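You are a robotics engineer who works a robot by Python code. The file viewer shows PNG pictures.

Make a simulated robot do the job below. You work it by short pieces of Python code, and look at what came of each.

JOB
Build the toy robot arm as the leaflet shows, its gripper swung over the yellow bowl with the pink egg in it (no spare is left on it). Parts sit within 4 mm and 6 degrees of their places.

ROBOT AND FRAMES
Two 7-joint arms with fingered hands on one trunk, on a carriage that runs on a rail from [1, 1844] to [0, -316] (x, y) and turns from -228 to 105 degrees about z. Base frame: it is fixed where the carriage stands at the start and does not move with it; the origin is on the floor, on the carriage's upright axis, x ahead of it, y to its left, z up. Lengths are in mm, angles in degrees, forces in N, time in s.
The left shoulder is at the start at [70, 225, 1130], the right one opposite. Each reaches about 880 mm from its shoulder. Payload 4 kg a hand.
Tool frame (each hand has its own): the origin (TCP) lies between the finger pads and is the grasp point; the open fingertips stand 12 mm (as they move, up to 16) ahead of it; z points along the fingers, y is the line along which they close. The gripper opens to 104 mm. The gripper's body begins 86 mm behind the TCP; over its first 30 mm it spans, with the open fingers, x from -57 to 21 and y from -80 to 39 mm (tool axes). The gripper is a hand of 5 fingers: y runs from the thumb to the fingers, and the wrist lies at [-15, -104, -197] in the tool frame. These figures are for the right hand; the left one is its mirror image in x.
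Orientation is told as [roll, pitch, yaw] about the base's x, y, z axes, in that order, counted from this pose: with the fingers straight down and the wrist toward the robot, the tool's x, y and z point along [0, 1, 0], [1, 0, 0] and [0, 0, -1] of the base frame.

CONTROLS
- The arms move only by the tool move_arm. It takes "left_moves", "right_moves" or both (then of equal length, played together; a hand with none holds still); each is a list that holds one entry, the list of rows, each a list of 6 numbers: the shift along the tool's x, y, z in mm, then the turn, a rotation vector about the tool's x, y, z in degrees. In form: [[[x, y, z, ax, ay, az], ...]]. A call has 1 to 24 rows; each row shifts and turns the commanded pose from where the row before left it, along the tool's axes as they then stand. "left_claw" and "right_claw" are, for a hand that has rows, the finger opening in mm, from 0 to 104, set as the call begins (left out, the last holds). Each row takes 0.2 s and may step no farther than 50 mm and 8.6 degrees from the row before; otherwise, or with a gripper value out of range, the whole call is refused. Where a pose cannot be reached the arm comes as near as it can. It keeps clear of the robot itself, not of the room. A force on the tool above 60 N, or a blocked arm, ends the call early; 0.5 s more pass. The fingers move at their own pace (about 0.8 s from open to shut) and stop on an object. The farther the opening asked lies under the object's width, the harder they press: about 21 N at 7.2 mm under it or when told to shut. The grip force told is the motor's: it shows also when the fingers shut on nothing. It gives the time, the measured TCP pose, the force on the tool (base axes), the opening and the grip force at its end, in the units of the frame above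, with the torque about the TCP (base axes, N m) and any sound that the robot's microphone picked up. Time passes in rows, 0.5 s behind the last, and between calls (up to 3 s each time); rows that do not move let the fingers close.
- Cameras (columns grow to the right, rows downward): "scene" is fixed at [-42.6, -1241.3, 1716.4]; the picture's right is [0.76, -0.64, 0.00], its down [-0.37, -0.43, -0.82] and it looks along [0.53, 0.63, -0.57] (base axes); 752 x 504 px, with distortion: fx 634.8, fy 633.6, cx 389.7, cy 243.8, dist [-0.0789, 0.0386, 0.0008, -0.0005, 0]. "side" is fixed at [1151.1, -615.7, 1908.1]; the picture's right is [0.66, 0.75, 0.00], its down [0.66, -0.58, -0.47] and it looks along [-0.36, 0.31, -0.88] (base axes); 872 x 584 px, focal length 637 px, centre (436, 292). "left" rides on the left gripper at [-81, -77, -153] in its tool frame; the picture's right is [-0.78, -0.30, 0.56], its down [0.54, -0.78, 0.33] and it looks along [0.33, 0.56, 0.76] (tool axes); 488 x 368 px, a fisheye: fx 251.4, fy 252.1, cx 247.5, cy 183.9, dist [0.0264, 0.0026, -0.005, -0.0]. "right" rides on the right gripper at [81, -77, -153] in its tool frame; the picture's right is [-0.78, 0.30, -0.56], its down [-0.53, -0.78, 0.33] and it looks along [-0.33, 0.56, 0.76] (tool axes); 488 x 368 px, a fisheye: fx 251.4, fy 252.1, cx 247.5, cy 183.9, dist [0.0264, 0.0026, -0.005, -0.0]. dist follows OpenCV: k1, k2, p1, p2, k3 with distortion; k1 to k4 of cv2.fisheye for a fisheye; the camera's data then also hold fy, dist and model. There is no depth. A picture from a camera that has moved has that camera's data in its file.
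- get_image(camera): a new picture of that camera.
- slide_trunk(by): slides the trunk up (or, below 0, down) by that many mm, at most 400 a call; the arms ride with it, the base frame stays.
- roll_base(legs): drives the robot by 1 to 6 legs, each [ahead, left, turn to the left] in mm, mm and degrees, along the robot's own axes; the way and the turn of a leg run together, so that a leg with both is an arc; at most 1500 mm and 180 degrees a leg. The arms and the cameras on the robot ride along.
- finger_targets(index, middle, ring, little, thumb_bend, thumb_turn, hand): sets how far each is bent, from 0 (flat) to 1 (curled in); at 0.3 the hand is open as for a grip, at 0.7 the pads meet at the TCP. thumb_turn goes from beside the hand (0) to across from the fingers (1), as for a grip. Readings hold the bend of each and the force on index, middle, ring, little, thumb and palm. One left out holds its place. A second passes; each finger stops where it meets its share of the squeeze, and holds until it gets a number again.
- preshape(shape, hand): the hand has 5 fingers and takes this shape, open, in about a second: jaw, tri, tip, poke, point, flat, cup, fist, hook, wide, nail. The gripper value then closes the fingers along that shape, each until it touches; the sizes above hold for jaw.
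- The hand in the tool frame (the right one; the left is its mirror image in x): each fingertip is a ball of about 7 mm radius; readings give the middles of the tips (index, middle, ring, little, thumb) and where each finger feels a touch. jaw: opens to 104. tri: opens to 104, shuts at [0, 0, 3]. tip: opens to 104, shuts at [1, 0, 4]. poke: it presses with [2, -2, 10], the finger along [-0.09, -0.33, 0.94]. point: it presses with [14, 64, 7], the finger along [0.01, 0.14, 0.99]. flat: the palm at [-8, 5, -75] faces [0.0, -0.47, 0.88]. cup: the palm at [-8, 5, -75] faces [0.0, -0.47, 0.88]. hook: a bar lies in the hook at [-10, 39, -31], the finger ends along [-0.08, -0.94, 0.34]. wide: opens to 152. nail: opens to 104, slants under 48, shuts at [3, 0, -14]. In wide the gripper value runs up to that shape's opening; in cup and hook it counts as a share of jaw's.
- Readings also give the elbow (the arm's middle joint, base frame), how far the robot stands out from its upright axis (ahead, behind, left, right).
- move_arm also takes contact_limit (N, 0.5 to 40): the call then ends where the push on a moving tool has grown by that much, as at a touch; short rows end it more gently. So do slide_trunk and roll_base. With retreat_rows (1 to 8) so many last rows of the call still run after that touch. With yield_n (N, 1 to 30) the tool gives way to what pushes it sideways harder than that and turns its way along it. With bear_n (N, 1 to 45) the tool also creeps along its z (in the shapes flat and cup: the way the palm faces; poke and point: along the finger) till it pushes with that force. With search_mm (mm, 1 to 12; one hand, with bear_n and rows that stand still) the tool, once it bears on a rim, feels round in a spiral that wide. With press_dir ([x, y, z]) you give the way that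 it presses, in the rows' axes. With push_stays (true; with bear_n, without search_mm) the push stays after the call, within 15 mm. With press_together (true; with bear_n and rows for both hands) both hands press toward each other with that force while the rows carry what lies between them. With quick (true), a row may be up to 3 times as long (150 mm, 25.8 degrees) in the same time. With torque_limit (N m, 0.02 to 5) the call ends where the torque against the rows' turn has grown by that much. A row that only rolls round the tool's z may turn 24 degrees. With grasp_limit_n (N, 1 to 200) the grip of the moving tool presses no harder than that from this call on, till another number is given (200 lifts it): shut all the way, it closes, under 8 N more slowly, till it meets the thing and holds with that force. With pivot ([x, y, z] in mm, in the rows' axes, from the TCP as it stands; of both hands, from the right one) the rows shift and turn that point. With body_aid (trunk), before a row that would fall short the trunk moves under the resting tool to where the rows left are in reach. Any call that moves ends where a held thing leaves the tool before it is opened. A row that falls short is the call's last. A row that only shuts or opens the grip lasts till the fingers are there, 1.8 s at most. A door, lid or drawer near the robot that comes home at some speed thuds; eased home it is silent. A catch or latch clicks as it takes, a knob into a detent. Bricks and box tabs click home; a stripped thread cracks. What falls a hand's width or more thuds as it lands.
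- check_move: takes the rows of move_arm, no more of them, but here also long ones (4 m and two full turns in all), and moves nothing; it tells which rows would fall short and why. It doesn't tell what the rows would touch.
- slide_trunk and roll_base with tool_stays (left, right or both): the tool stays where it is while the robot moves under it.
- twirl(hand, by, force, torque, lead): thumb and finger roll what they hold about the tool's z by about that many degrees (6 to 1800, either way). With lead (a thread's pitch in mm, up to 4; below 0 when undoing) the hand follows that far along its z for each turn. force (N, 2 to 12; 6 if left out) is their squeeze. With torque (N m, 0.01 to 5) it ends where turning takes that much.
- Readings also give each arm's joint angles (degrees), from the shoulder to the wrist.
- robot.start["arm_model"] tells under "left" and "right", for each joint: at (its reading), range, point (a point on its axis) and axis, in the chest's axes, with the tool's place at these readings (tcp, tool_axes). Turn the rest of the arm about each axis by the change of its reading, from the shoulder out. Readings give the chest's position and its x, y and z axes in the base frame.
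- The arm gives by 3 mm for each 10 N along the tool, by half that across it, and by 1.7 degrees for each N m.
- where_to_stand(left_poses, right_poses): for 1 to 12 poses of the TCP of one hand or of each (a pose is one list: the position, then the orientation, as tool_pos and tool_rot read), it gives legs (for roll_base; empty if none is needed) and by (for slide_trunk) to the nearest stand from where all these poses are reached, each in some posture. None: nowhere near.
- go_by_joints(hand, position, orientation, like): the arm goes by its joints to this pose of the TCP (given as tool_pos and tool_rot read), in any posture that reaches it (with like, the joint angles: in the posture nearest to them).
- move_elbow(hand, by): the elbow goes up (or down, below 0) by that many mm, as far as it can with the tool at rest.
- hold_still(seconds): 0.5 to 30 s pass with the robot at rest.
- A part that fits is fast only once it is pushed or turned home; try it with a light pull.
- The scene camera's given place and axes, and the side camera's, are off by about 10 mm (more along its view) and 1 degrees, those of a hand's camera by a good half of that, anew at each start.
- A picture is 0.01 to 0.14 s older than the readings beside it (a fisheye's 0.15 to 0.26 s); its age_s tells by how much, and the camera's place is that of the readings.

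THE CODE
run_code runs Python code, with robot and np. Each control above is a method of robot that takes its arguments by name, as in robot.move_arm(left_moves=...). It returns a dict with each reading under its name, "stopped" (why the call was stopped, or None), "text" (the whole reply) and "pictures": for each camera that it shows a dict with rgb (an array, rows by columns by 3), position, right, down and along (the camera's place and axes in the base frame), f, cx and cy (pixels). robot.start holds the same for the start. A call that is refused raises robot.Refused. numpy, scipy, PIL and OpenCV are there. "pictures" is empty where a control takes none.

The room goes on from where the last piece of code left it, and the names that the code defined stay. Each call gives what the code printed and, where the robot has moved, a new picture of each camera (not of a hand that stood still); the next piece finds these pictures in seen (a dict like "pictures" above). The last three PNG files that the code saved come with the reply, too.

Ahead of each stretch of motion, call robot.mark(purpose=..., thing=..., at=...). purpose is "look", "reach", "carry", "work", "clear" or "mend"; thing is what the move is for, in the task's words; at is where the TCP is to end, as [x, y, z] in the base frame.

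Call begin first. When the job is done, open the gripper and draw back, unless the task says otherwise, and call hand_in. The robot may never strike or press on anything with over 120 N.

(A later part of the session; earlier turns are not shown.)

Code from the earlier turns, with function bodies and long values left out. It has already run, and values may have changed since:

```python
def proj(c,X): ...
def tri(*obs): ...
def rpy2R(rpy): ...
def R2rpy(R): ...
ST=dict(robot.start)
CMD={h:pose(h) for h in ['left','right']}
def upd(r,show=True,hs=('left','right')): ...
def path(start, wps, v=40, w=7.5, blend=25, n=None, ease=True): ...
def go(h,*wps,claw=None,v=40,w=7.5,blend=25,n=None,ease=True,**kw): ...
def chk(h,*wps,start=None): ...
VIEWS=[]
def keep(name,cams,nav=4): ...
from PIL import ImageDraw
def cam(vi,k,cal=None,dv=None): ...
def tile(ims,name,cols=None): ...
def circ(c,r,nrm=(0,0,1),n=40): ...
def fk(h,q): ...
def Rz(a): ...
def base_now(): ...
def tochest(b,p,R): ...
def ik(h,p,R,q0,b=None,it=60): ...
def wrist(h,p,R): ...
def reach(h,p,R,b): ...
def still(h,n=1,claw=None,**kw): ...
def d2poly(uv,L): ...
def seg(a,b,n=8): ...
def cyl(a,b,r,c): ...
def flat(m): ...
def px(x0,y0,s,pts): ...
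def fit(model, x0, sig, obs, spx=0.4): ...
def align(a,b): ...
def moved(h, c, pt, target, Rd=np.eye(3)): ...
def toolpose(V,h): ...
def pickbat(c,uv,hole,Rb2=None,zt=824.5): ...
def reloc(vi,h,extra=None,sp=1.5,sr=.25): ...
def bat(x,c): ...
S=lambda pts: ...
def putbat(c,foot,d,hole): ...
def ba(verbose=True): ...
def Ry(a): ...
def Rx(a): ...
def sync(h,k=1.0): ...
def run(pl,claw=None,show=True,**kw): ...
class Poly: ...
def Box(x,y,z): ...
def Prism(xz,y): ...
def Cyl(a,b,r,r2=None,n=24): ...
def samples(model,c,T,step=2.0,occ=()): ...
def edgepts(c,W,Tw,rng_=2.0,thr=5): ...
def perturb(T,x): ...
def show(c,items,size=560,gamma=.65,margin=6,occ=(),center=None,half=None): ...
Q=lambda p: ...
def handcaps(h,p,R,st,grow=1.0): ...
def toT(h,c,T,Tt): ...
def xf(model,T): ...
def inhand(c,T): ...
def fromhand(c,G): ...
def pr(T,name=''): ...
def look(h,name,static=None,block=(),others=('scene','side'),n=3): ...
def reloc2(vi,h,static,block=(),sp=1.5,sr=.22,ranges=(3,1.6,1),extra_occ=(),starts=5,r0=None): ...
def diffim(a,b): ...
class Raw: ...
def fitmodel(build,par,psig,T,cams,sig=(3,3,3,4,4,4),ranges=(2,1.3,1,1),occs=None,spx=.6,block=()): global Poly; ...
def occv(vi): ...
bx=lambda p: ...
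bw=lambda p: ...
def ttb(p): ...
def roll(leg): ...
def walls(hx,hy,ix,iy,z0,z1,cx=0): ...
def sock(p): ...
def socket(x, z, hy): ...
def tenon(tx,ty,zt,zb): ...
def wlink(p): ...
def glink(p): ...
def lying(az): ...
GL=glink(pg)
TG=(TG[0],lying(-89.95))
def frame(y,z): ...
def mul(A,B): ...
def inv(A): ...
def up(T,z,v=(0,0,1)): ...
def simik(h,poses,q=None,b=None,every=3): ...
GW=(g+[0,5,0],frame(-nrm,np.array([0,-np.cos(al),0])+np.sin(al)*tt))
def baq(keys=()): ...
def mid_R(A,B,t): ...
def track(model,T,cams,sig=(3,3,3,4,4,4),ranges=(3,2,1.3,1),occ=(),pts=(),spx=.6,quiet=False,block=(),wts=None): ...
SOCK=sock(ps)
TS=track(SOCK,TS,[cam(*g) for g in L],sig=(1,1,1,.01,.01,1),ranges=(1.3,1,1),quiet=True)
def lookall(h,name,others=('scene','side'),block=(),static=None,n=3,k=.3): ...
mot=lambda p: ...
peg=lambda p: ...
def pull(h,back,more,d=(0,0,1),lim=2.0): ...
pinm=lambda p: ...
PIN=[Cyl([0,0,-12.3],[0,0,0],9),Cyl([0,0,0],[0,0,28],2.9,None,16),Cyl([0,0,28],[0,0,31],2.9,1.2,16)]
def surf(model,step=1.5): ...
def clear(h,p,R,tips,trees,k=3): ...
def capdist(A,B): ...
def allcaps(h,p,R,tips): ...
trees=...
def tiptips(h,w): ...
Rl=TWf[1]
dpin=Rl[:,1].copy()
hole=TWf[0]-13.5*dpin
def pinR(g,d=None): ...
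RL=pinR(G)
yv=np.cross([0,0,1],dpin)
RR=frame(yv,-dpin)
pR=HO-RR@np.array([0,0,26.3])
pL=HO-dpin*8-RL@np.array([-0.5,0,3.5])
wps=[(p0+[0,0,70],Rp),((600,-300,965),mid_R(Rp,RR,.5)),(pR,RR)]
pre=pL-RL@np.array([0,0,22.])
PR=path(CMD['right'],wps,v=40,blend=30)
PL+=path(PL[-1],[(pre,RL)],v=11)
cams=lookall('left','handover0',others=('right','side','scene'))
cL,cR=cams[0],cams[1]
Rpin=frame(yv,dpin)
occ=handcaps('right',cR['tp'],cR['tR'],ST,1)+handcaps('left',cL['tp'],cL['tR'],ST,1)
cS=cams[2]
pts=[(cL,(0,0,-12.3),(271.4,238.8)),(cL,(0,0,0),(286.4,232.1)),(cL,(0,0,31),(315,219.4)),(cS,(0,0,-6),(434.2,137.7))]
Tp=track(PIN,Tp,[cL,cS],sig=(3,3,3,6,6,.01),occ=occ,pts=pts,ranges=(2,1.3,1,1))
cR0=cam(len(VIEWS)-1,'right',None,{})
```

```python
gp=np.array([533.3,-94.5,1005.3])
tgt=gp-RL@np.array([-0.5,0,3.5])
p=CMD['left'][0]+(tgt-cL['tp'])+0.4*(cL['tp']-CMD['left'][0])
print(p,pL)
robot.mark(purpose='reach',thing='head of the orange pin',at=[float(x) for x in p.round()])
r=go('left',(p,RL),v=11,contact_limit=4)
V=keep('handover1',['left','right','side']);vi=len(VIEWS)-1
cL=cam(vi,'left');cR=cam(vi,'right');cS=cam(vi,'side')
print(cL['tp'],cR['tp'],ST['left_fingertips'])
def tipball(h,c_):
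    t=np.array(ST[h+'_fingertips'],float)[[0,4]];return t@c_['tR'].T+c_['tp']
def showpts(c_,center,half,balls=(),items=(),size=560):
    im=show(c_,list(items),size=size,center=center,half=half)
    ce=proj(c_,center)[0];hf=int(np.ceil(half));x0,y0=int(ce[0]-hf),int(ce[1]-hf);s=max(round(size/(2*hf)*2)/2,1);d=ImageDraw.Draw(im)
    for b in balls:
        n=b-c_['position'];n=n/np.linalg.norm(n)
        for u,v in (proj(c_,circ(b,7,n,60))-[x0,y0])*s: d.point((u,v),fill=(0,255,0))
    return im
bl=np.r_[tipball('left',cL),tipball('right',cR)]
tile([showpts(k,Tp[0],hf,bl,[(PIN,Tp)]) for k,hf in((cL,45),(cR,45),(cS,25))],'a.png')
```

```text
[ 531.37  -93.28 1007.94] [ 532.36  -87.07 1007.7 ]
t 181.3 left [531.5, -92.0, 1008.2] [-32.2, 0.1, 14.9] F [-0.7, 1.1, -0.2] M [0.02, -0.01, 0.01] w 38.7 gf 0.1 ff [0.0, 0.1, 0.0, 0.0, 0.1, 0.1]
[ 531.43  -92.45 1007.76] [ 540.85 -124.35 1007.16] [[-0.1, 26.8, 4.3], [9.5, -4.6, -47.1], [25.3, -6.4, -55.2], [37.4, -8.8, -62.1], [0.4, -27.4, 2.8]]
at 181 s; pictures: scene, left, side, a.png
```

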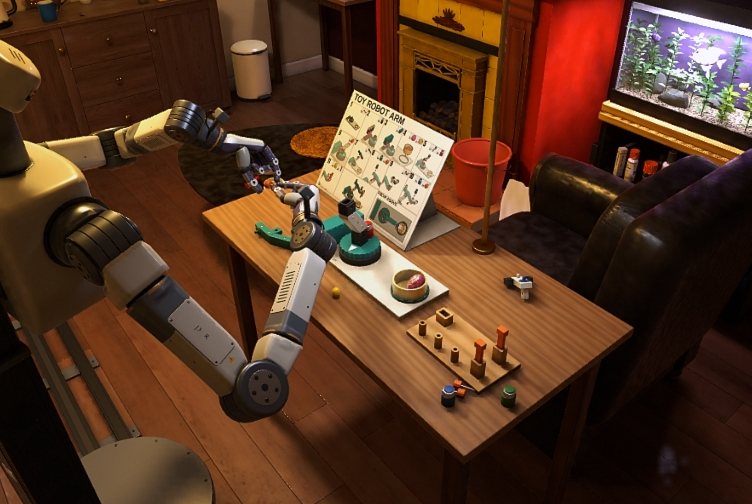

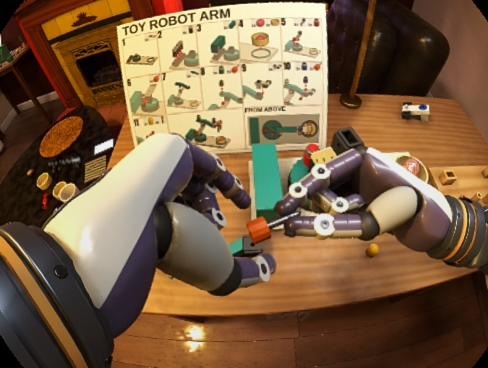

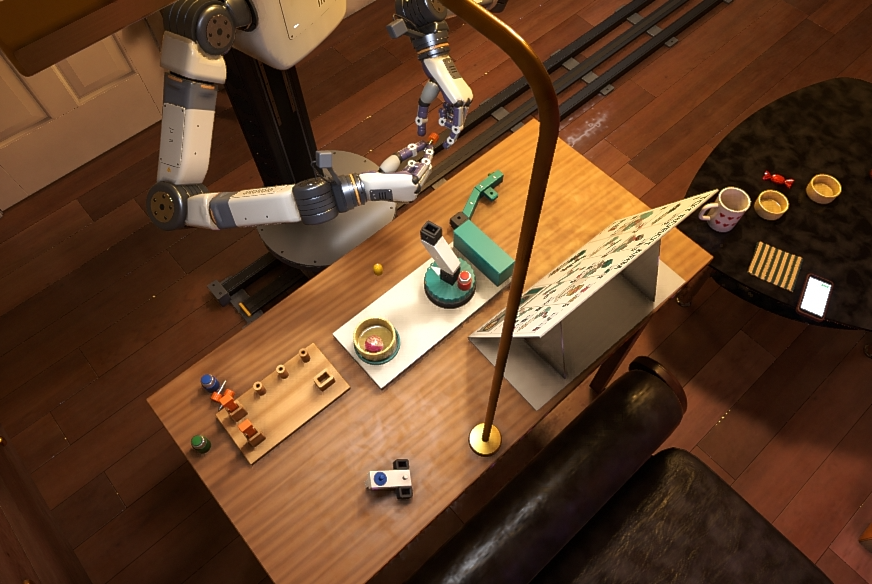

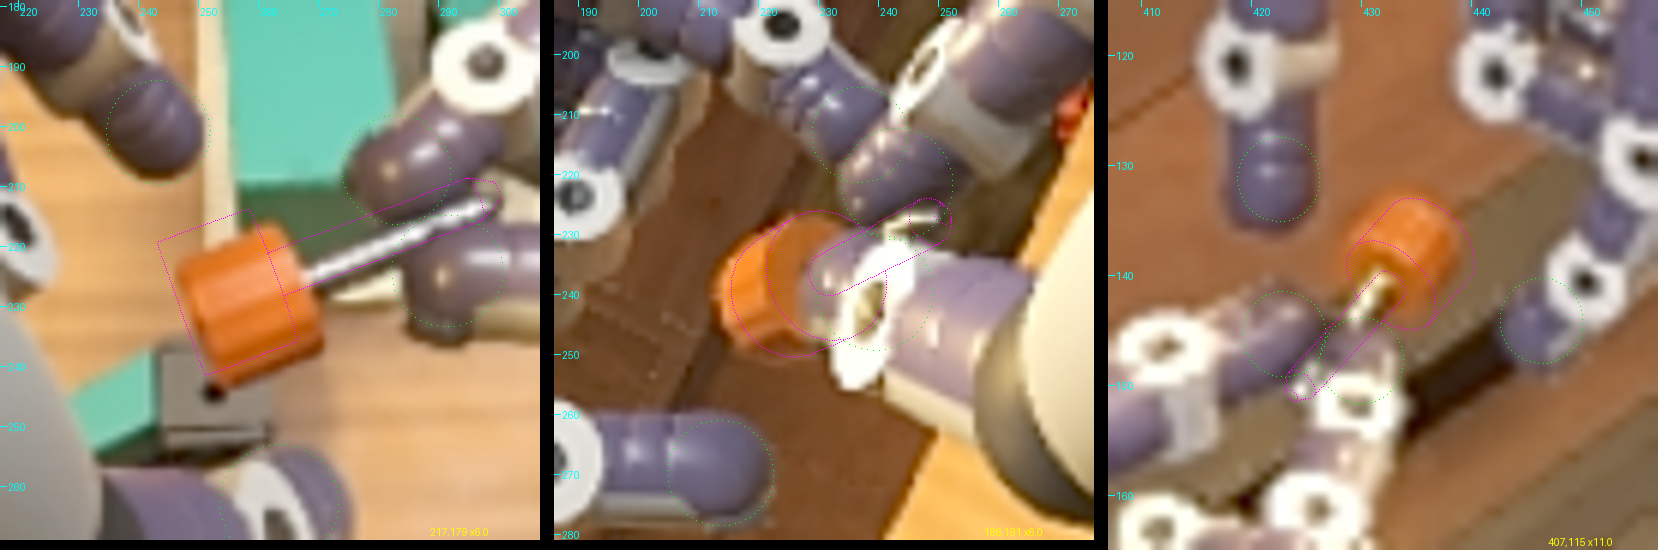

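```python
PIN=[Cyl((0,0,-13.3),(0,0,0),9),Cyl((0,0,0),(0,0,27),2.9),Cyl((0,0,27),(0,0,30),2.9,1.8)]
occ=handcaps('right',cR['tp'],cR['tR'],ST,1)+handcaps('left',cL['tp'],cL['tR'],ST,1)
T1=(Tp[0]+[-.5,-2,1],Rpin)
pts=[(cL,(0,0,-13.3),(217+200/6,179+335/6)),(cL,(0,0,0),(217+297/6,179+285/6)),(cL,(0,0,30),(217+495/6,179+202/6))]
T1=track(PIN,T1,[cL,cR,cS],sig=(3,3,3,6,6,.01),occ=occ,pts=pts,ranges=(2,1.3,1,1))
pr(T1);print(T1[1][:,2],inhand(cL,T1)[0],inhand(cR,T1)[0]); print('head mid in left',inhand(cL,(T1[0]-7*T1[1][:,2],T1[1]))[0])
tile([showpts(k,Tp[0],hf,bl,[(PIN,T1)]) for k,hf in((cL,45),(cR,45),(cS,25))],'a.png')
```

```text
track [  2.17  -0.76  -9.69 -13.85   4.21   0.  ] +- [0.13 0.09 0.26 0.75 3.3  0.01] n/med [(62, 0.39), (5, 0.37), (65, 0.15)]
 [ 537.07 -104.49  995.96] [ -31.77   75.52 -106.9 ]
[ 0.26 -0.94  0.21] [-4.83  2.37 16.95] [-11.14   1.43  20.21]
head mid in left [ 1.76  2.27 14.58]
at 181 s; pictures: a.png
```

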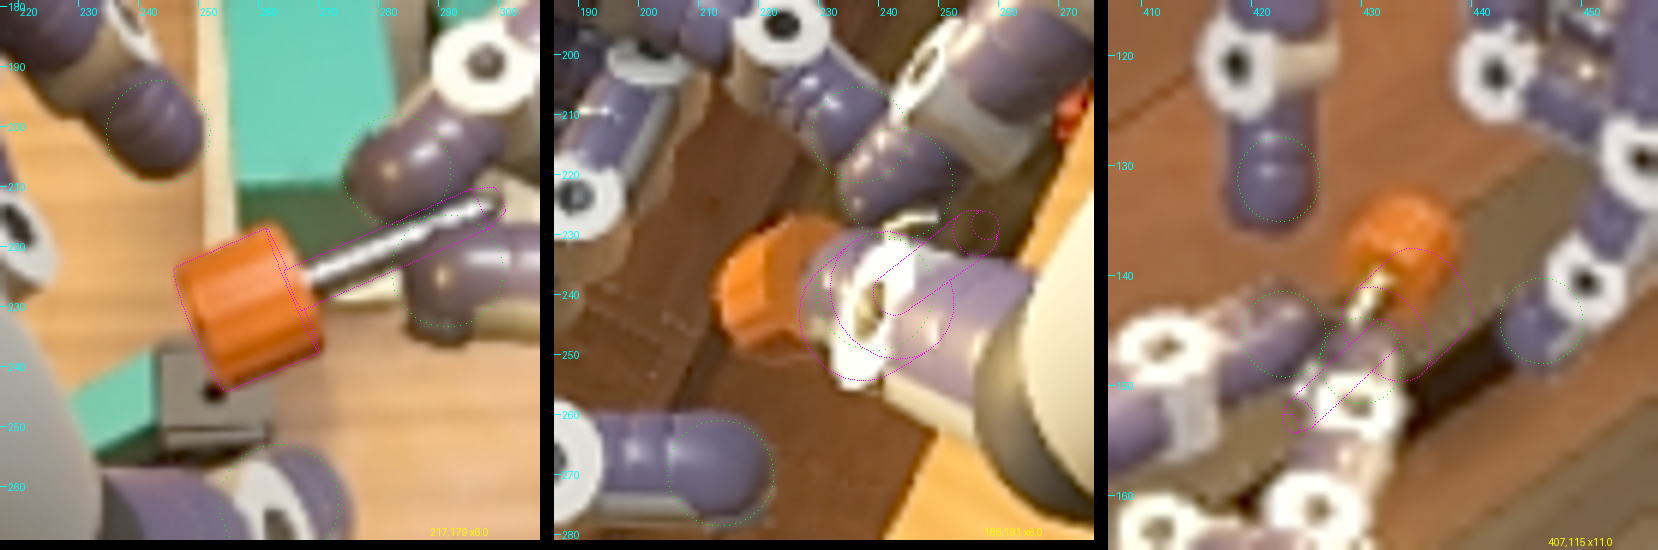

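```python
o=[(cL,(258.7,229.8)),(cR,(224.7,238.2)),(cS,(433.8,137.7))]
for s in ([0,1],[0,2],[1,2],[0,1,2]):
    X=tri(*[o[i] for i in s]);print(s,X)
X=tri(o[0],o[1]);X=X[0] if isinstance(X,tuple) else X
print('in left',cL['tR'].T@(X-cL['tp']),'in right',cR['tR'].T@(X-cR['tp']))
```

```text
[0, 1] (array([ 531.1 ,  -98.62, 1007.8 ]), array([-0.13, -1.19, -0.08,  1.3 ]))
[0, 2] (array([ 531.05,  -98.32, 1006.21]), array([-0.48, -0.23, -1.24,  0.41]))
[1, 2] (array([ 532.39,  -96.45, 1007.36]), array([ 0.05, -0.02, -0.02, -0.12]))
[0, 1, 2] (array([ 531.31,  -98.33, 1007.6 ]), array([-0.54, -1.31,  0.1 ,  1.17, -1.17, -0.02]))
in left [-5.01 -1.91  3.09] in right [ 0.72 -2.88 27.36]
at 181 s; pictures: none, as the robot has not moved
```

```python
PIN=[Cyl((0,0,-12.8),(0,0,0),8.6),Cyl((0,0,0),(0,0,26.5),2.9),Cyl((0,0,26.5),(0,0,29),2.9,1.8)]
p=CMD['left'][0]+RL@np.array([-3.7,-1.5,-0.6])
r=run({'left':[(p,RL)]*5},{'left':0},grasp_limit_n=16)
print(ST['left_fingertips'],r.get('left_touch'),ST['right_finger forces'],r['left_mean force'],r['right_mean force'])
V=keep('handover2',['left','right','side']);vi=len(VIEWS)-1
cL=cam(vi,'left');cR=cam(vi,'right');cS=cam(vi,'side')
bl=np.r_[tipball('left',cL),tipball('right',cR)]
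T1=(X+6.4*dpin,Rpin)
tile([showpts(k,Tp[0],hf,bl,[(PIN,T1)]) for k,hf in((cL,45),(cR,45),(cS,25))],'a.png')
```

```text
t 182.8 left [530.3, -95.3, 1009.7] [-32.2, 0.0, 14.8] F [0.4, 0.8, -0.1] M [0.01, 0.01, 0.03] w 13.9 gf 15.5 ff [13.8, 0.1, 0.0, 0.1, 13.5, 0.1]
[[-0.5, 14.1, 4.2], [9.2, -4.3, -50.0], [24.6, -6.9, -57.2], [35.7, -8.2, -64.1], [0.3, -12.2, 3.7]] [[-0.2, 9.6, 4.8], None, None, None, [0.0, -6.5, 3.2]] [3.6, 0.0, 0.0, 0.0, 3.9, 0.1] [0.04, -0.24, -0.2] [-0.09, 0.12, 0.05]
at 183 s; pictures: scene, left, side, a.png
```

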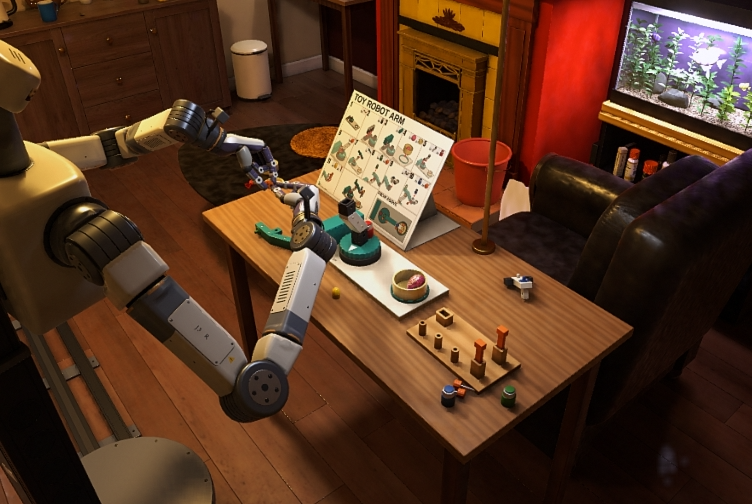

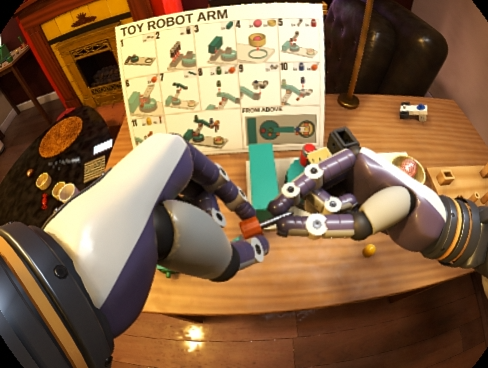

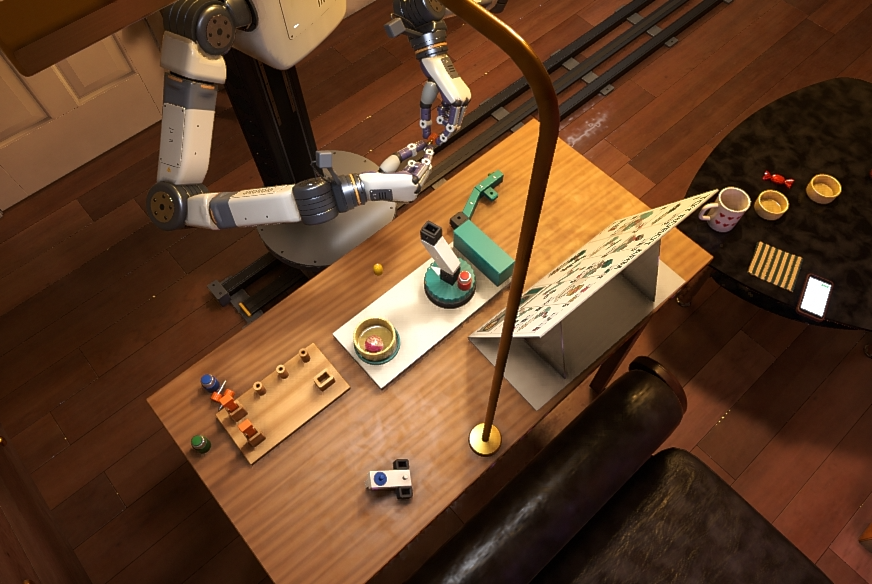

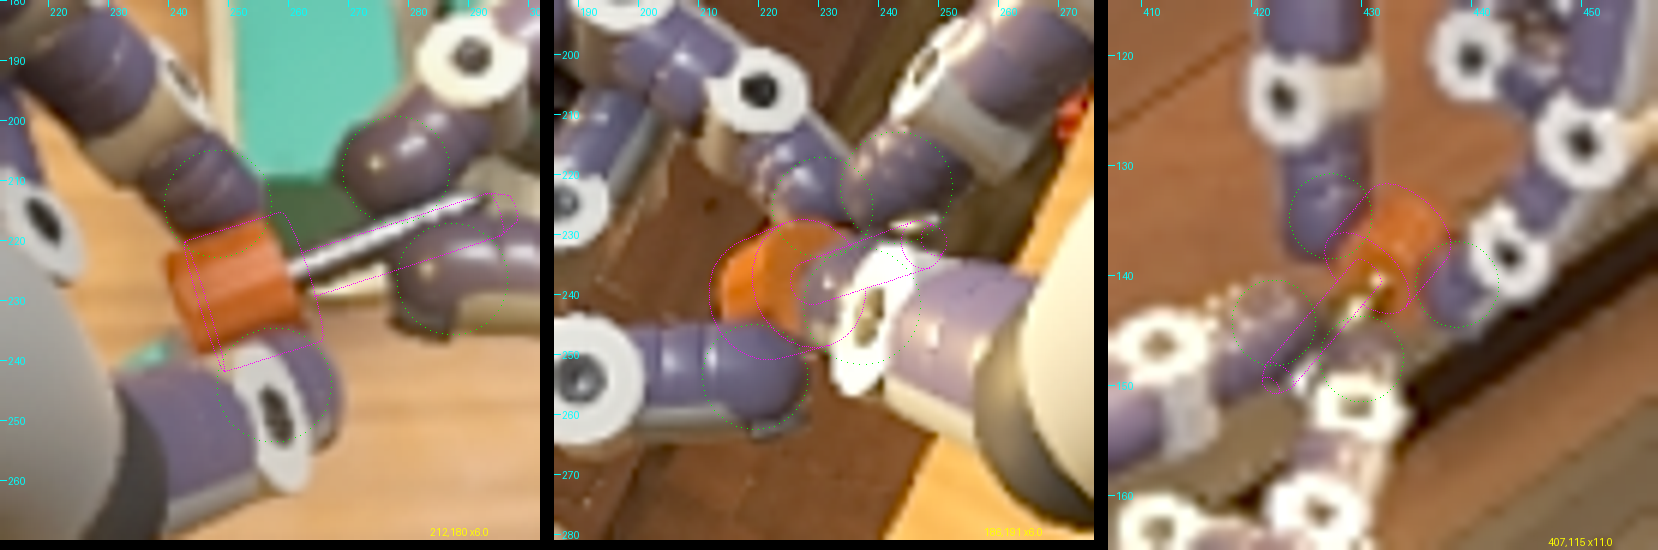

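```python
PIN=[Cyl((0,0,-12.3),(0,0,0),8.1),Cyl((0,0,0),(0,0,26.5),2.9),Cyl((0,0,26.5),(0,0,29),2.9,1.8)]
p=CMD['right'][0]
robot.mark(purpose='clear',thing='orange pin (handed over)',at=[float(x) for x in (p+dpin*25).round()])
r=run({'right':[(p,RR)]*2+[(p+dpin*x,RR) for x in(6,14,21,25)]},{'right':45})
print(ST['left_fingertips'],r.get('left_touch'),ST['left_finger forces'])
V=keep('handover3',['left','right','side','scene']);vi=len(VIEWS)-1
cL=cam(vi,'left');cR=cam(vi,'right');cS=cam(vi,'side');cC=cam(vi,'scene')
bl=np.r_[tipball('left',cL),tipball('right',cR)]
T1=(cL['tp']+cL['tR']@np.array([0,1,4])+6.4*dpin,Rpin)
tile([showpts(k,T1[0]+8*dpin,hf,bl,[(PIN,T1)],size=640) for k,hf in((cL,40),(cR,32),(cS,20),(cC,20))],'a.png',2)
```

```text
t 185.6 right [548.7, -148.7, 1007.9] [89.9, 0.2, 14.8] F [0.0, 0.1, 0.2] M [-0.03, -0.01, 0.01] w 45.1 gf 0.1 ff [0.0, 0.0, 0.0, 0.0, 0.1, 0.0]
[[-0.3, 14.1, 5.0], [7.6, -2.5, -57.5], [25.6, -4.5, -64.5], [36.7, -5.3, -70.6], [0.3, -12.2, 3.7]] [[-1.0, 10.5, 5.4], None, None, None, [0.9, -8.5, 3.7]] [14.6, 0.1, 0.0, 0.1, 14.8, 0.1]
at 186 s; pictures: scene, right, side, a.png
```

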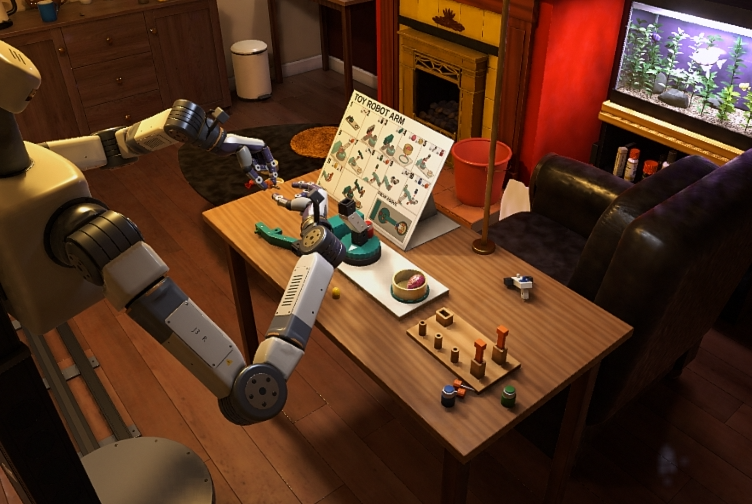

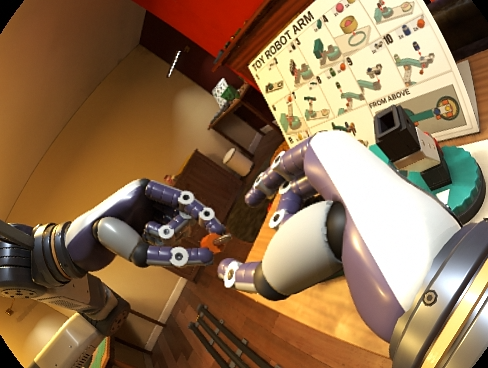

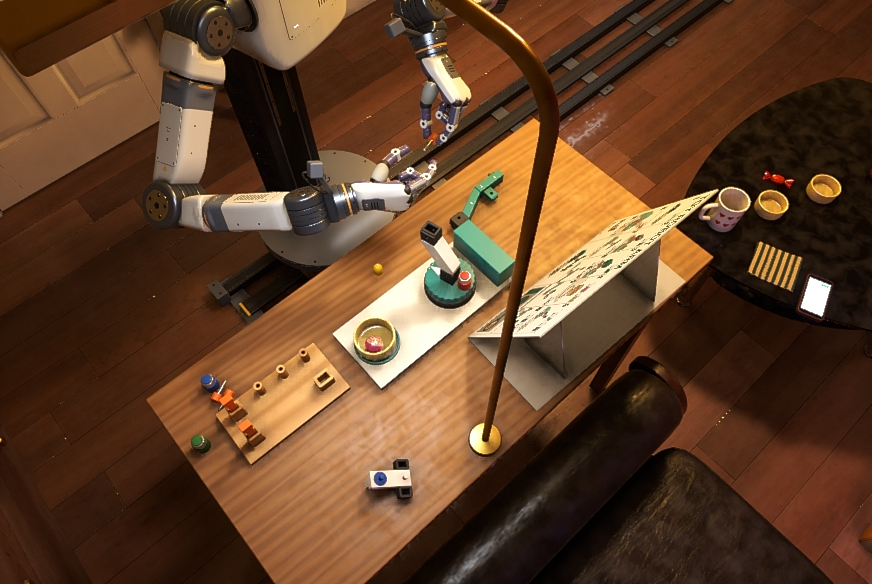

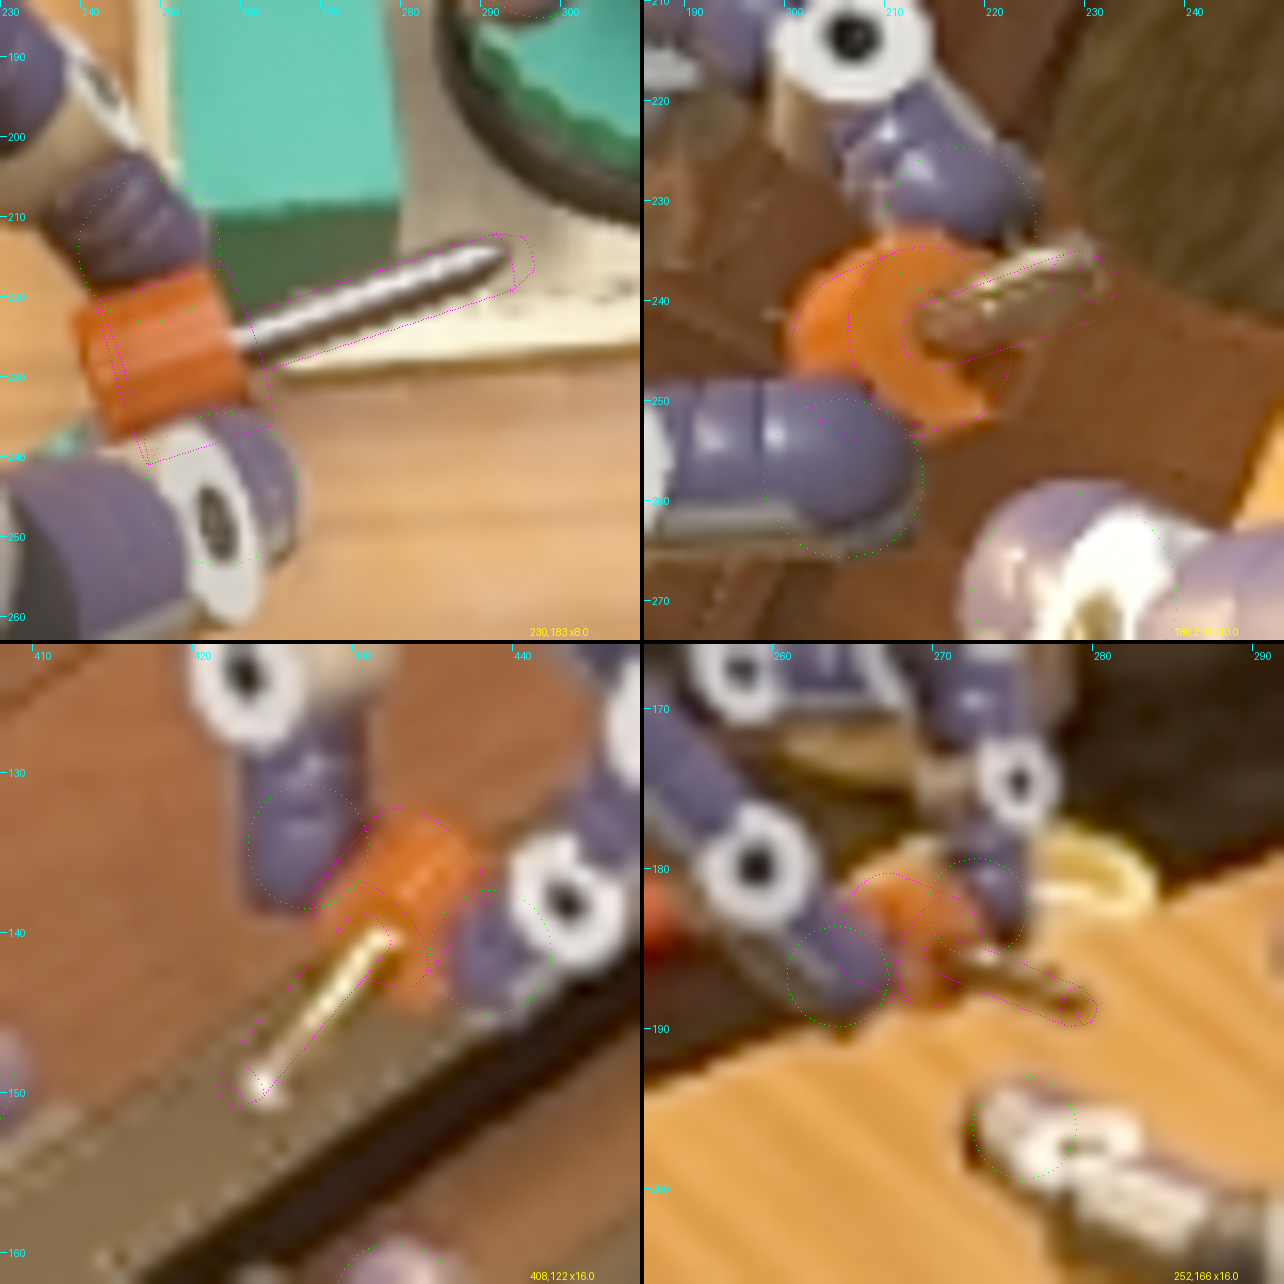

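```python
from scipy.optimize import least_squares
def pinfit(cL,h,own,rel,g0,L=29,sp=.7):
    tips=np.array(ST[h+'_fingertips'],float)[[0,4]];pc=tips.mean(0);ax=tips[0]-tips[1];ax/=np.linalg.norm(ax)
    def un(x):
        d=np.array([x[3],x[4],0])@np.array([[np.cos(g0)*(1),0,np.sin(g0)],[0,1,0],[0,0,0]])+np.array([-np.sin(g0),0,np.cos(g0)])
        return x[:3],d/np.linalg.norm(d)
    def W(X): return cL['tp']+cL['tR']@X
    def f(x):
        o,d=un(x);res=[]
        for s,uv in own: res+=list((proj(cL,W(o+s*d))[0]-uv)/.6)
        for c_,a,b in rel: res+=list(((proj(c_,W(o+L*d))[0]-proj(c_,W(o))[0])-(np.array(b)-a))/.6)
        e=pc-o;res+=list((e-(e@d)*d)/sp);res.append(d@ax/.04)
        return res
    s=least_squares(f,np.r_[pc,0,0]);o,d=un(s.x);print('res',np.round(s.fun,1));print('origin',o,'dir',d,'gamma',np.degrees(np.arctan2(-d[0],d[2])).round(1),'pinch at',((pc-o)@d).round(1))
    return o,d
own=[(-12.3,(230+93/8,183+382/8)),(0,(230+226/8,183+346/8)),(29,(230+505/8,183+254/8))]
rel=[(cR,np.array([935,332])/10,np.array([1085,262])/10),(cS,np.array([385,945])/16,np.array([255,1092])/16),(cC,np.array([950,955])/16,np.array([1085,1005])/16)]
o,d=pinfit(cL,'left',own,rel,np.radians(58))
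print([(B.V.min(0).round(1),B.V.max(0).round(1)) for B in GL]);print([np.unique(B.V[:,[0,2]].round(1),axis=0).tolist() for B in GL[:8] if len(B.V)<14]);print(GW,TG)
```

```text
res [ 1.1  1.  -0.9  0.1  0.  -0.7 -0.5  1.4 -1.1  0.7  1.1  0.1  0.2 -0.9  0.3  1. ]
origin [-3.57  1.56  6.06] dir [-0.87 -0.01  0.49] gamma 60.8 pinch at -3.9
[(array([-51. , -13.5,  15.1]), array([21. , 13.5, 33.2])), (array([ 21. , -13.5, -18.4]), array([85.2, 13.5, 33.2])), (array([-10. ,  -5.9, -10.5]), array([10. ,  5.9, 15.1])), (array([-10. ,  -5.9, -13. ]), array([ 10. ,   5.9, -10.5])), (array([-3.6, -6.1, -3.6]), array([3.6, 6.1, 3.6])), (array([ 85.2, -13.5, -20.8]), array([114.8,  13.5,   5.2])), (array([85.2,  6.3,  5.2]), array([114.8,  10.3,   8.1])), (array([ 85.2, -10.3,   5.2]), array([114.8,  -6.3,   8.1])), (array([85.2, -6.3,  5.2]), array([89.2,  6.3,  8.1])), (array([110.8,  -6.3,   5.2]), array([114.8,   6.3,   8.1])), (array([ 96.4, -13.7,  -7.6]), array([103.6,  13.7,  -0.4])), (array([-46.5, -12. ,  33.2]), array([-22.5,  12. ,  34.2])), (array([-37.8,  -3.3,  34.2]), array([-31.2,   3.3,  42.2]))]
[[[-51.0, 15.1], [-51.0, 33.2], [21.0, 15.1], [21.0, 33.2]], [[21.0, 15.1], [21.0, 33.2], [85.2, -18.4], [85.2, 2.3]], [[-10.0, -10.5], [-10.0, 15.1], [10.0, -10.5], [10.0, 15.1]], [[-10.0, -10.5], [-8.0, -13.0], [8.0, -13.0], [10.0, -10.5]], [[85.2, -20.8], [85.2, 5.2], [114.8, -20.8], [114.8, 5.2]], [[85.2, 5.2], [85.2, 8.1], [114.8, 5.2], [114.8, 8.1]], [[85.2, 5.2], [85.2, 8.1], [114.8, 5.2], [114.8, 8.1]]]
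(array([14.64,  5.  , 41.56]), array([[ 0.49, -0.82, -0.28],
       [-0.5 , -0.  , -0.87],
       [ 0.71,  0.57, -0.41]])) (array([592.9 ,  13.68, 791.97]), array([[ 0.,  0., -1.],
       [-1.,  0., -0.],
       [ 0.,  1.,  0.]]))
at 186 s; pictures: none, as the robot has not moved
```

```python
def pinpose(o,d,tip_at,dw,L=29):
    # hand pose that has the pin along dw with its tip at tip_at and the pinch axis level
    g=np.degrees(np.arctan2(-d[0],d[2]));R=pinR(g,dw);R=align(R@d,dw)@R
    return np.array(tip_at)-R@(o+L*d),R
d=np.array([-np.sin(np.radians(60)),0,np.cos(np.radians(60))])
pre,R1=pinpose(o,d,hole-7*dpin,dpin);print(pre,R2rpy(R1))
wl=[(pre-22*dpin+[-25,0,60],R1),(pre-18*dpin,R1)]
PL=path(CMD['left'],wl,v=32,blend=25);PL=[CMD['left']]*1+PL;PL+=path(PL[-1],[(pre,R1)],v=9)
Rg=rpy2R([0,0,26.5])
wr=[(CMD['right'][0]+dpin*60+[-25,0,0],RR),((520,-290,1000),mid_R(RR,Rg,.35))]
PR=path(CMD['right'],wr,v=35)
print(len(PL),len(PR));simik('right',PR);simik('left',PL)
for i in range(len(PL)):
    a=PL[i];b=PR[min(i,len(PR)-1)]
    print(a[0].round(),capdist(allcaps('left',*a,tiptips('left',13)),allcaps('right',*b,tiptips('right',45)))[0],clear('left',*a,tiptips('left',13),trees,1),clear('right',*b,tiptips('right',45),trees,1)['toy'])
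print(chk('left',*wl,(pre,R1)));print(chk('right',*wr))
```

```text
[ 684.67 -152.68  860.26] [-30.     0.    14.86]
12 7
[ 545. -167. 1005.] [  5.  44.   2. 112. 112. -43.  33.] e 0 elbow [ 224. -520.  884.] wrist [ 494. -385.  990.]
[ 530. -242. 1003.] [ -1.  49.  16. 112. 112. -58.  29.] e 0 elbow [ 204. -553.  909.] wrist [ 485. -459. 1033.]
[ 520. -290. 1000.] [ -5.  57.  24. 113. 108. -66.  25.] e 0 elbow [ 200. -582.  947.] wrist [ 475. -491. 1086.]
[ 531.  -96. 1010.] [ 74.  13. -65. 109.  43. -85.  95.] e 0 elbow [ 311.  270. 1040.] wrist [ 400.  -10. 1170.]
[ 596. -115.  963.] [ 72.   8. -70.  93.  40. -74.  90.] e 0 elbow [ 320.  239. 1031.] wrist [ 465.  -31. 1124.]
[ 662. -133.  901.] [ 71.  -0. -74.  72.  39. -61.  84.] e 0 elbow [ 330.  193. 1022.] wrist [ 533.  -52. 1064.]
[ 681. -141.  860.] [ 70.  -4. -77.  63.  39. -54.  83.] e 0 elbow [ 331.  172. 1015.] wrist [ 552.  -59. 1023.]
[ 685. -153.  860.] [ 71.  -6. -79.  61.  40. -53.  84.] e 0 elbow [ 334.  161. 1022.] wrist [ 555.  -72. 1023.]
[ 531.  -96. 1010.] (51.0, 'idxD', 'idxD') {'toy': [(147.5, 'idxD')], 'base': [(174.2, 'idxD')], 'tt': [(219.1, 'idxD')]} [(45.7, 'palm3')]
[ 546. -101.  999.] (73.5, 'idxD', 'idxD') {'toy': [(132.3, 'idxD')], 'base': [(157.4, 'idxD')], 'tt': [(201.5, 'idxD')]} [(58.4, 'idxP')]
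[ 571. -108.  981.] (86.1, 'thD', 'idxD') {'toy': [(109.5, 'idxD')], 'base': [(130.5, 'idxD')], 'tt': [(172.4, 'idxD')]} [(68.3, 'idxP')]
[ 596. -115.  963.] (102.2, 'th2', 'idxD') {'toy': [(91.6, 'idxD')], 'base': [(105.7, 'idxD')], 'tt': [(144.2, 'idxD')]} [(78.1, 'idxP')]
[ 621. -122.  945.] (121.5, 'th0', 'idxD') {'toy': [(77.9, 'idxD')], 'base': [(84.6, 'idxD')], 'tt': [(117.6, 'idxD')]} [(88.0, 'idxM')]
[ 645. -129.  926.] (131.2, 'cam', 'idxM') {'toy': [(65.2, 'idxD')], 'base': [(65.6, 'idxD')], 'tt': [(92.0, 'idxD')]} [(98.8, 'idxM')]
[ 662. -133.  901.] (123.7, 'cam', 'idxM') {'toy': [(56.9, 'idxD')], 'base': [(40.8, 'idxD')], 'tt': [(65.1, 'idxD')]} [(103.7, 'idxM')]
[ 675. -135.  872.] (115.0, 'cam', 'idxM') {'toy': [(51.8, 'idxD')], 'base': [(11.7, 'idxD')], 'tt': [(37.4, 'idxD')]} [(103.7, 'idxM')]
[ 680. -135.  860.] (113.4, 'cam', 'idxM') {'toy': [(49.7, 'idxD')], 'base': [(0.1, 'idxD')], 'tt': [(27.4, 'idxD')]} [(103.7, 'idxM')]
[ 681. -141.  860.] (108.9, 'cam', 'idxM') {'toy': [(44.3, 'idxD')], 'base': [(0.4, 'idxD')], 'tt': [(24.0, 'idxD')]} [(103.7, 'idxM')]
[ 684. -149.  860.] (101.6, 'cam', 'idxM') {'toy': [(35.3, 'idxD')], 'base': [(5.9, 'idxD')], 'tt': [(19.6, 'idxD')]} [(103.7, 'idxM')]
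[ 685. -153.  860.] (98.8, 'cam', 'idxM') {'toy': [(31.7, 'idxD')], 'base': [(8.8, 'idxD')], 'tt': [(18.6, 'idxD')]} [(103.7, 'idxM')]
every row is in reach
left fingertips at the last pose, as now bent (base frame): [[699.0, -150.0, 857.0], [674.0, -117.0, 906.0], [666.0, -100.0, 904.0], [663.0, -87.0, 903.0], [674.0, -156.0, 858.0]]
every row is in reach
right fingertips at the last pose, as now bent (base frame): [[547.0, -277.0, 1001.0], [530.0, -334.0, 1019.0], [533.0, -350.0, 1010.0], [536.0, -361.0, 1002.0], [490.0, -298.0, 999.0]]
at 186 s; pictures: scene, side
```

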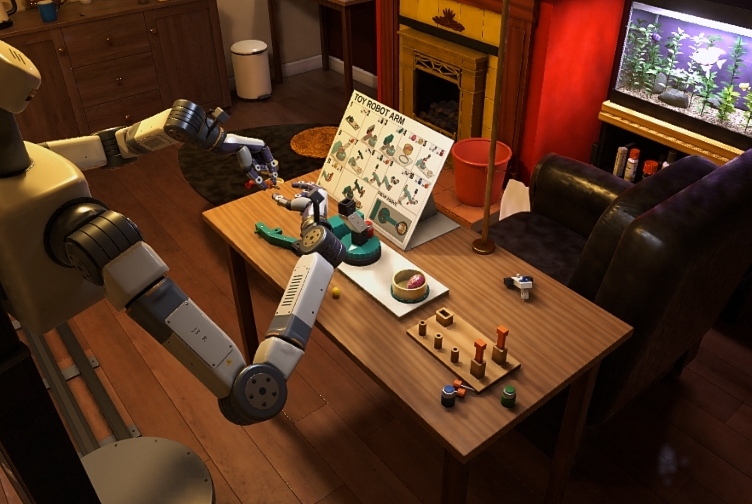

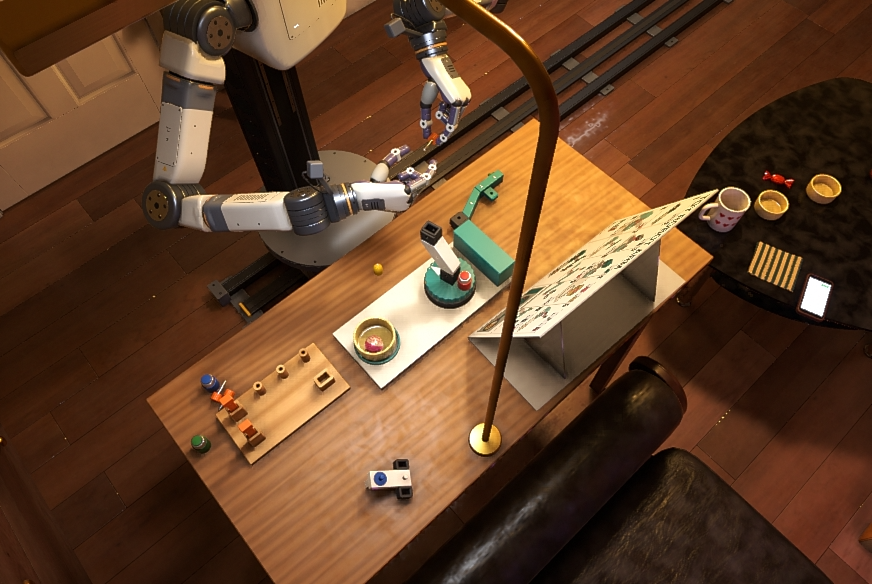

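```python
wl=[(pre-10*dpin+[-20,0,70],R1),(pre-4*dpin+[0,0,28],R1)]
PL=[CMD['left']]+path(CMD['left'],wl,v=32,blend=25);PL+=path(PL[-1],[(pre,R1)],v=10)
wr=[((525,-232,1002),mid_R(RR,Rg,.15))]
PR=path(CMD['right'],wr,v=30)
for i in range(len(PL)):
    a=PL[i];b=PR[min(i,len(PR)-1)]
    print(a[0].round(),capdist(allcaps('left',*a,tiptips('left',13)),allcaps('right',*b,tiptips('right',45)))[0],clear('left',*a,tiptips('left',13),trees,1))
robot.mark(purpose='carry',thing='orange pin to the turntable socket',at=[float(x) for x in pre.round()])
r=run({'left':PL,'right':PR})
cams=lookall('left','pin0 pre',others=('side','right'));c=cams[0]
Tp=(c['tp']+c['tR']@o,frame(c['tR'][:,1]-(c['tR'][:,1]@(c['tR']@d))*(c['tR']@d),c['tR']@d))
print('tip-hole',Rl.T@(Tp[0]+29*Tp[1][:,2]-hole),Rl.T@Tp[1][:,2])
tile([show(c,[(PIN,Tp),(SOCK,TS,(0,255,0))],center=hole-8*dpin,half=45,size=900),show(cams[1],[(PIN,Tp),(SOCK,TS,(0,255,0))],center=hole-8*dpin,half=25,size=700)],'a.png')
```

```text
[ 531.  -96. 1010.] (47.2, 'idxD', 'idxD') {'toy': [(147.5, 'idxD')], 'base': [(174.2, 'idxD')], 'tt': [(219.1, 'idxD')]}
[ 545. -102. 1002.] (64.6, 'idxD', 'idxD') {'toy': [(132.3, 'idxD')], 'base': [(159.5, 'idxD')], 'tt': [(203.0, 'idxD')]}
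[ 570. -110.  987.] (79.9, 'thD', 'idxD') {'toy': [(108.7, 'idxD')], 'base': [(136.0, 'idxD')], 'tt': [(176.6, 'idxD')]}
[ 594. -119.  972.] (86.7, 'th2', 'idxD') {'toy': [(88.6, 'idxD')], 'base': [(114.7, 'idxD')], 'tt': [(151.1, 'idxD')]}
[ 618. -127.  957.] (86.2, 'th1', 'idxD') {'toy': [(73.1, 'idxD')], 'base': [(96.9, 'idxD')], 'tt': [(127.3, 'idxD')]}
[ 642. -136.  942.] (88.8, 'th0', 'idxD') {'toy': [(58.7, 'idxD')], 'base': [(82.1, 'idxD')], 'tt': [(105.5, 'idxD')]}
[ 663. -143.  924.] (86.0, 'cam', 'idxM') {'toy': [(46.7, 'idxD')], 'base': [(63.7, 'idxD')], 'tt': [(83.5, 'idxD')]}
[ 678. -147.  899.] (69.6, 'cam', 'idxM') {'toy': [(38.6, 'idxD')], 'base': [(39.5, 'idxD')], 'tt': [(57.6, 'idxD')]}
[ 684. -149.  888.] (64.4, 'cam', 'idxM') {'toy': [(35.7, 'idxD')], 'base': [(29.6, 'idxD')], 'tt': [(46.8, 'idxD')]}
[ 684. -150.  883.] (60.9, 'cam', 'idxM') {'toy': [(34.9, 'idxD')], 'base': [(24.6, 'idxD')], 'tt': [(41.1, 'idxD')]}
[ 684. -151.  873.] (55.6, 'cam', 'idxM') {'toy': [(33.6, 'idxD')], 'base': [(16.7, 'idxD')], 'tt': [(31.7, 'idxD')]}
[ 685. -152.  864.] (51.1, 'cam', 'idxM') {'toy': [(32.2, 'idxD')], 'base': [(10.5, 'idxD')], 'tt': [(22.3, 'idxD')]}
[ 685. -153.  860.] (49.5, 'cam', 'idxM') {'toy': [(31.7, 'idxD')], 'base': [(8.8, 'idxD')], 'tt': [(18.6, 'idxD')]}
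t 188.6 left [685.8, -150.3, 861.2] [-30.1, 0.1, 14.8] F [0.5, -0.8, 0.7] M [0.01, -0.01, 0.04] w 14.0 gf 16.1 ff [14.5, 0.0, 0.0, 0.0, 14.5, 0.1]
t 188.6 right [526.8, -234.1, 1004.7] [76.6, -0.9, 16.1] F [0.6, 0.5, -0.2] M [-0.04, -0.03, 0.0] w 45.1 gf 0.1 ff [0.0, 0.1, 0.1, 0.0, 0.0, 0.0]
reloc2 [ 0.57 -0.95 -1.96 -0.27  0.64 -0.08] n 1151 scores [367, 345, 324, 285, 258]
reloc2 [ 0.18  0.01 -1.06 -0.16 -0.12  0.02] n 100 scores [23, 23, 23, 22, 22]
seen-cmd [ 2.18  1.47 -0.74]
tip-hole [-2.4  -7.85 -0.71] [0. 1. 0.]
at 189 s; pictures: scene, right, left, side, a.png
```

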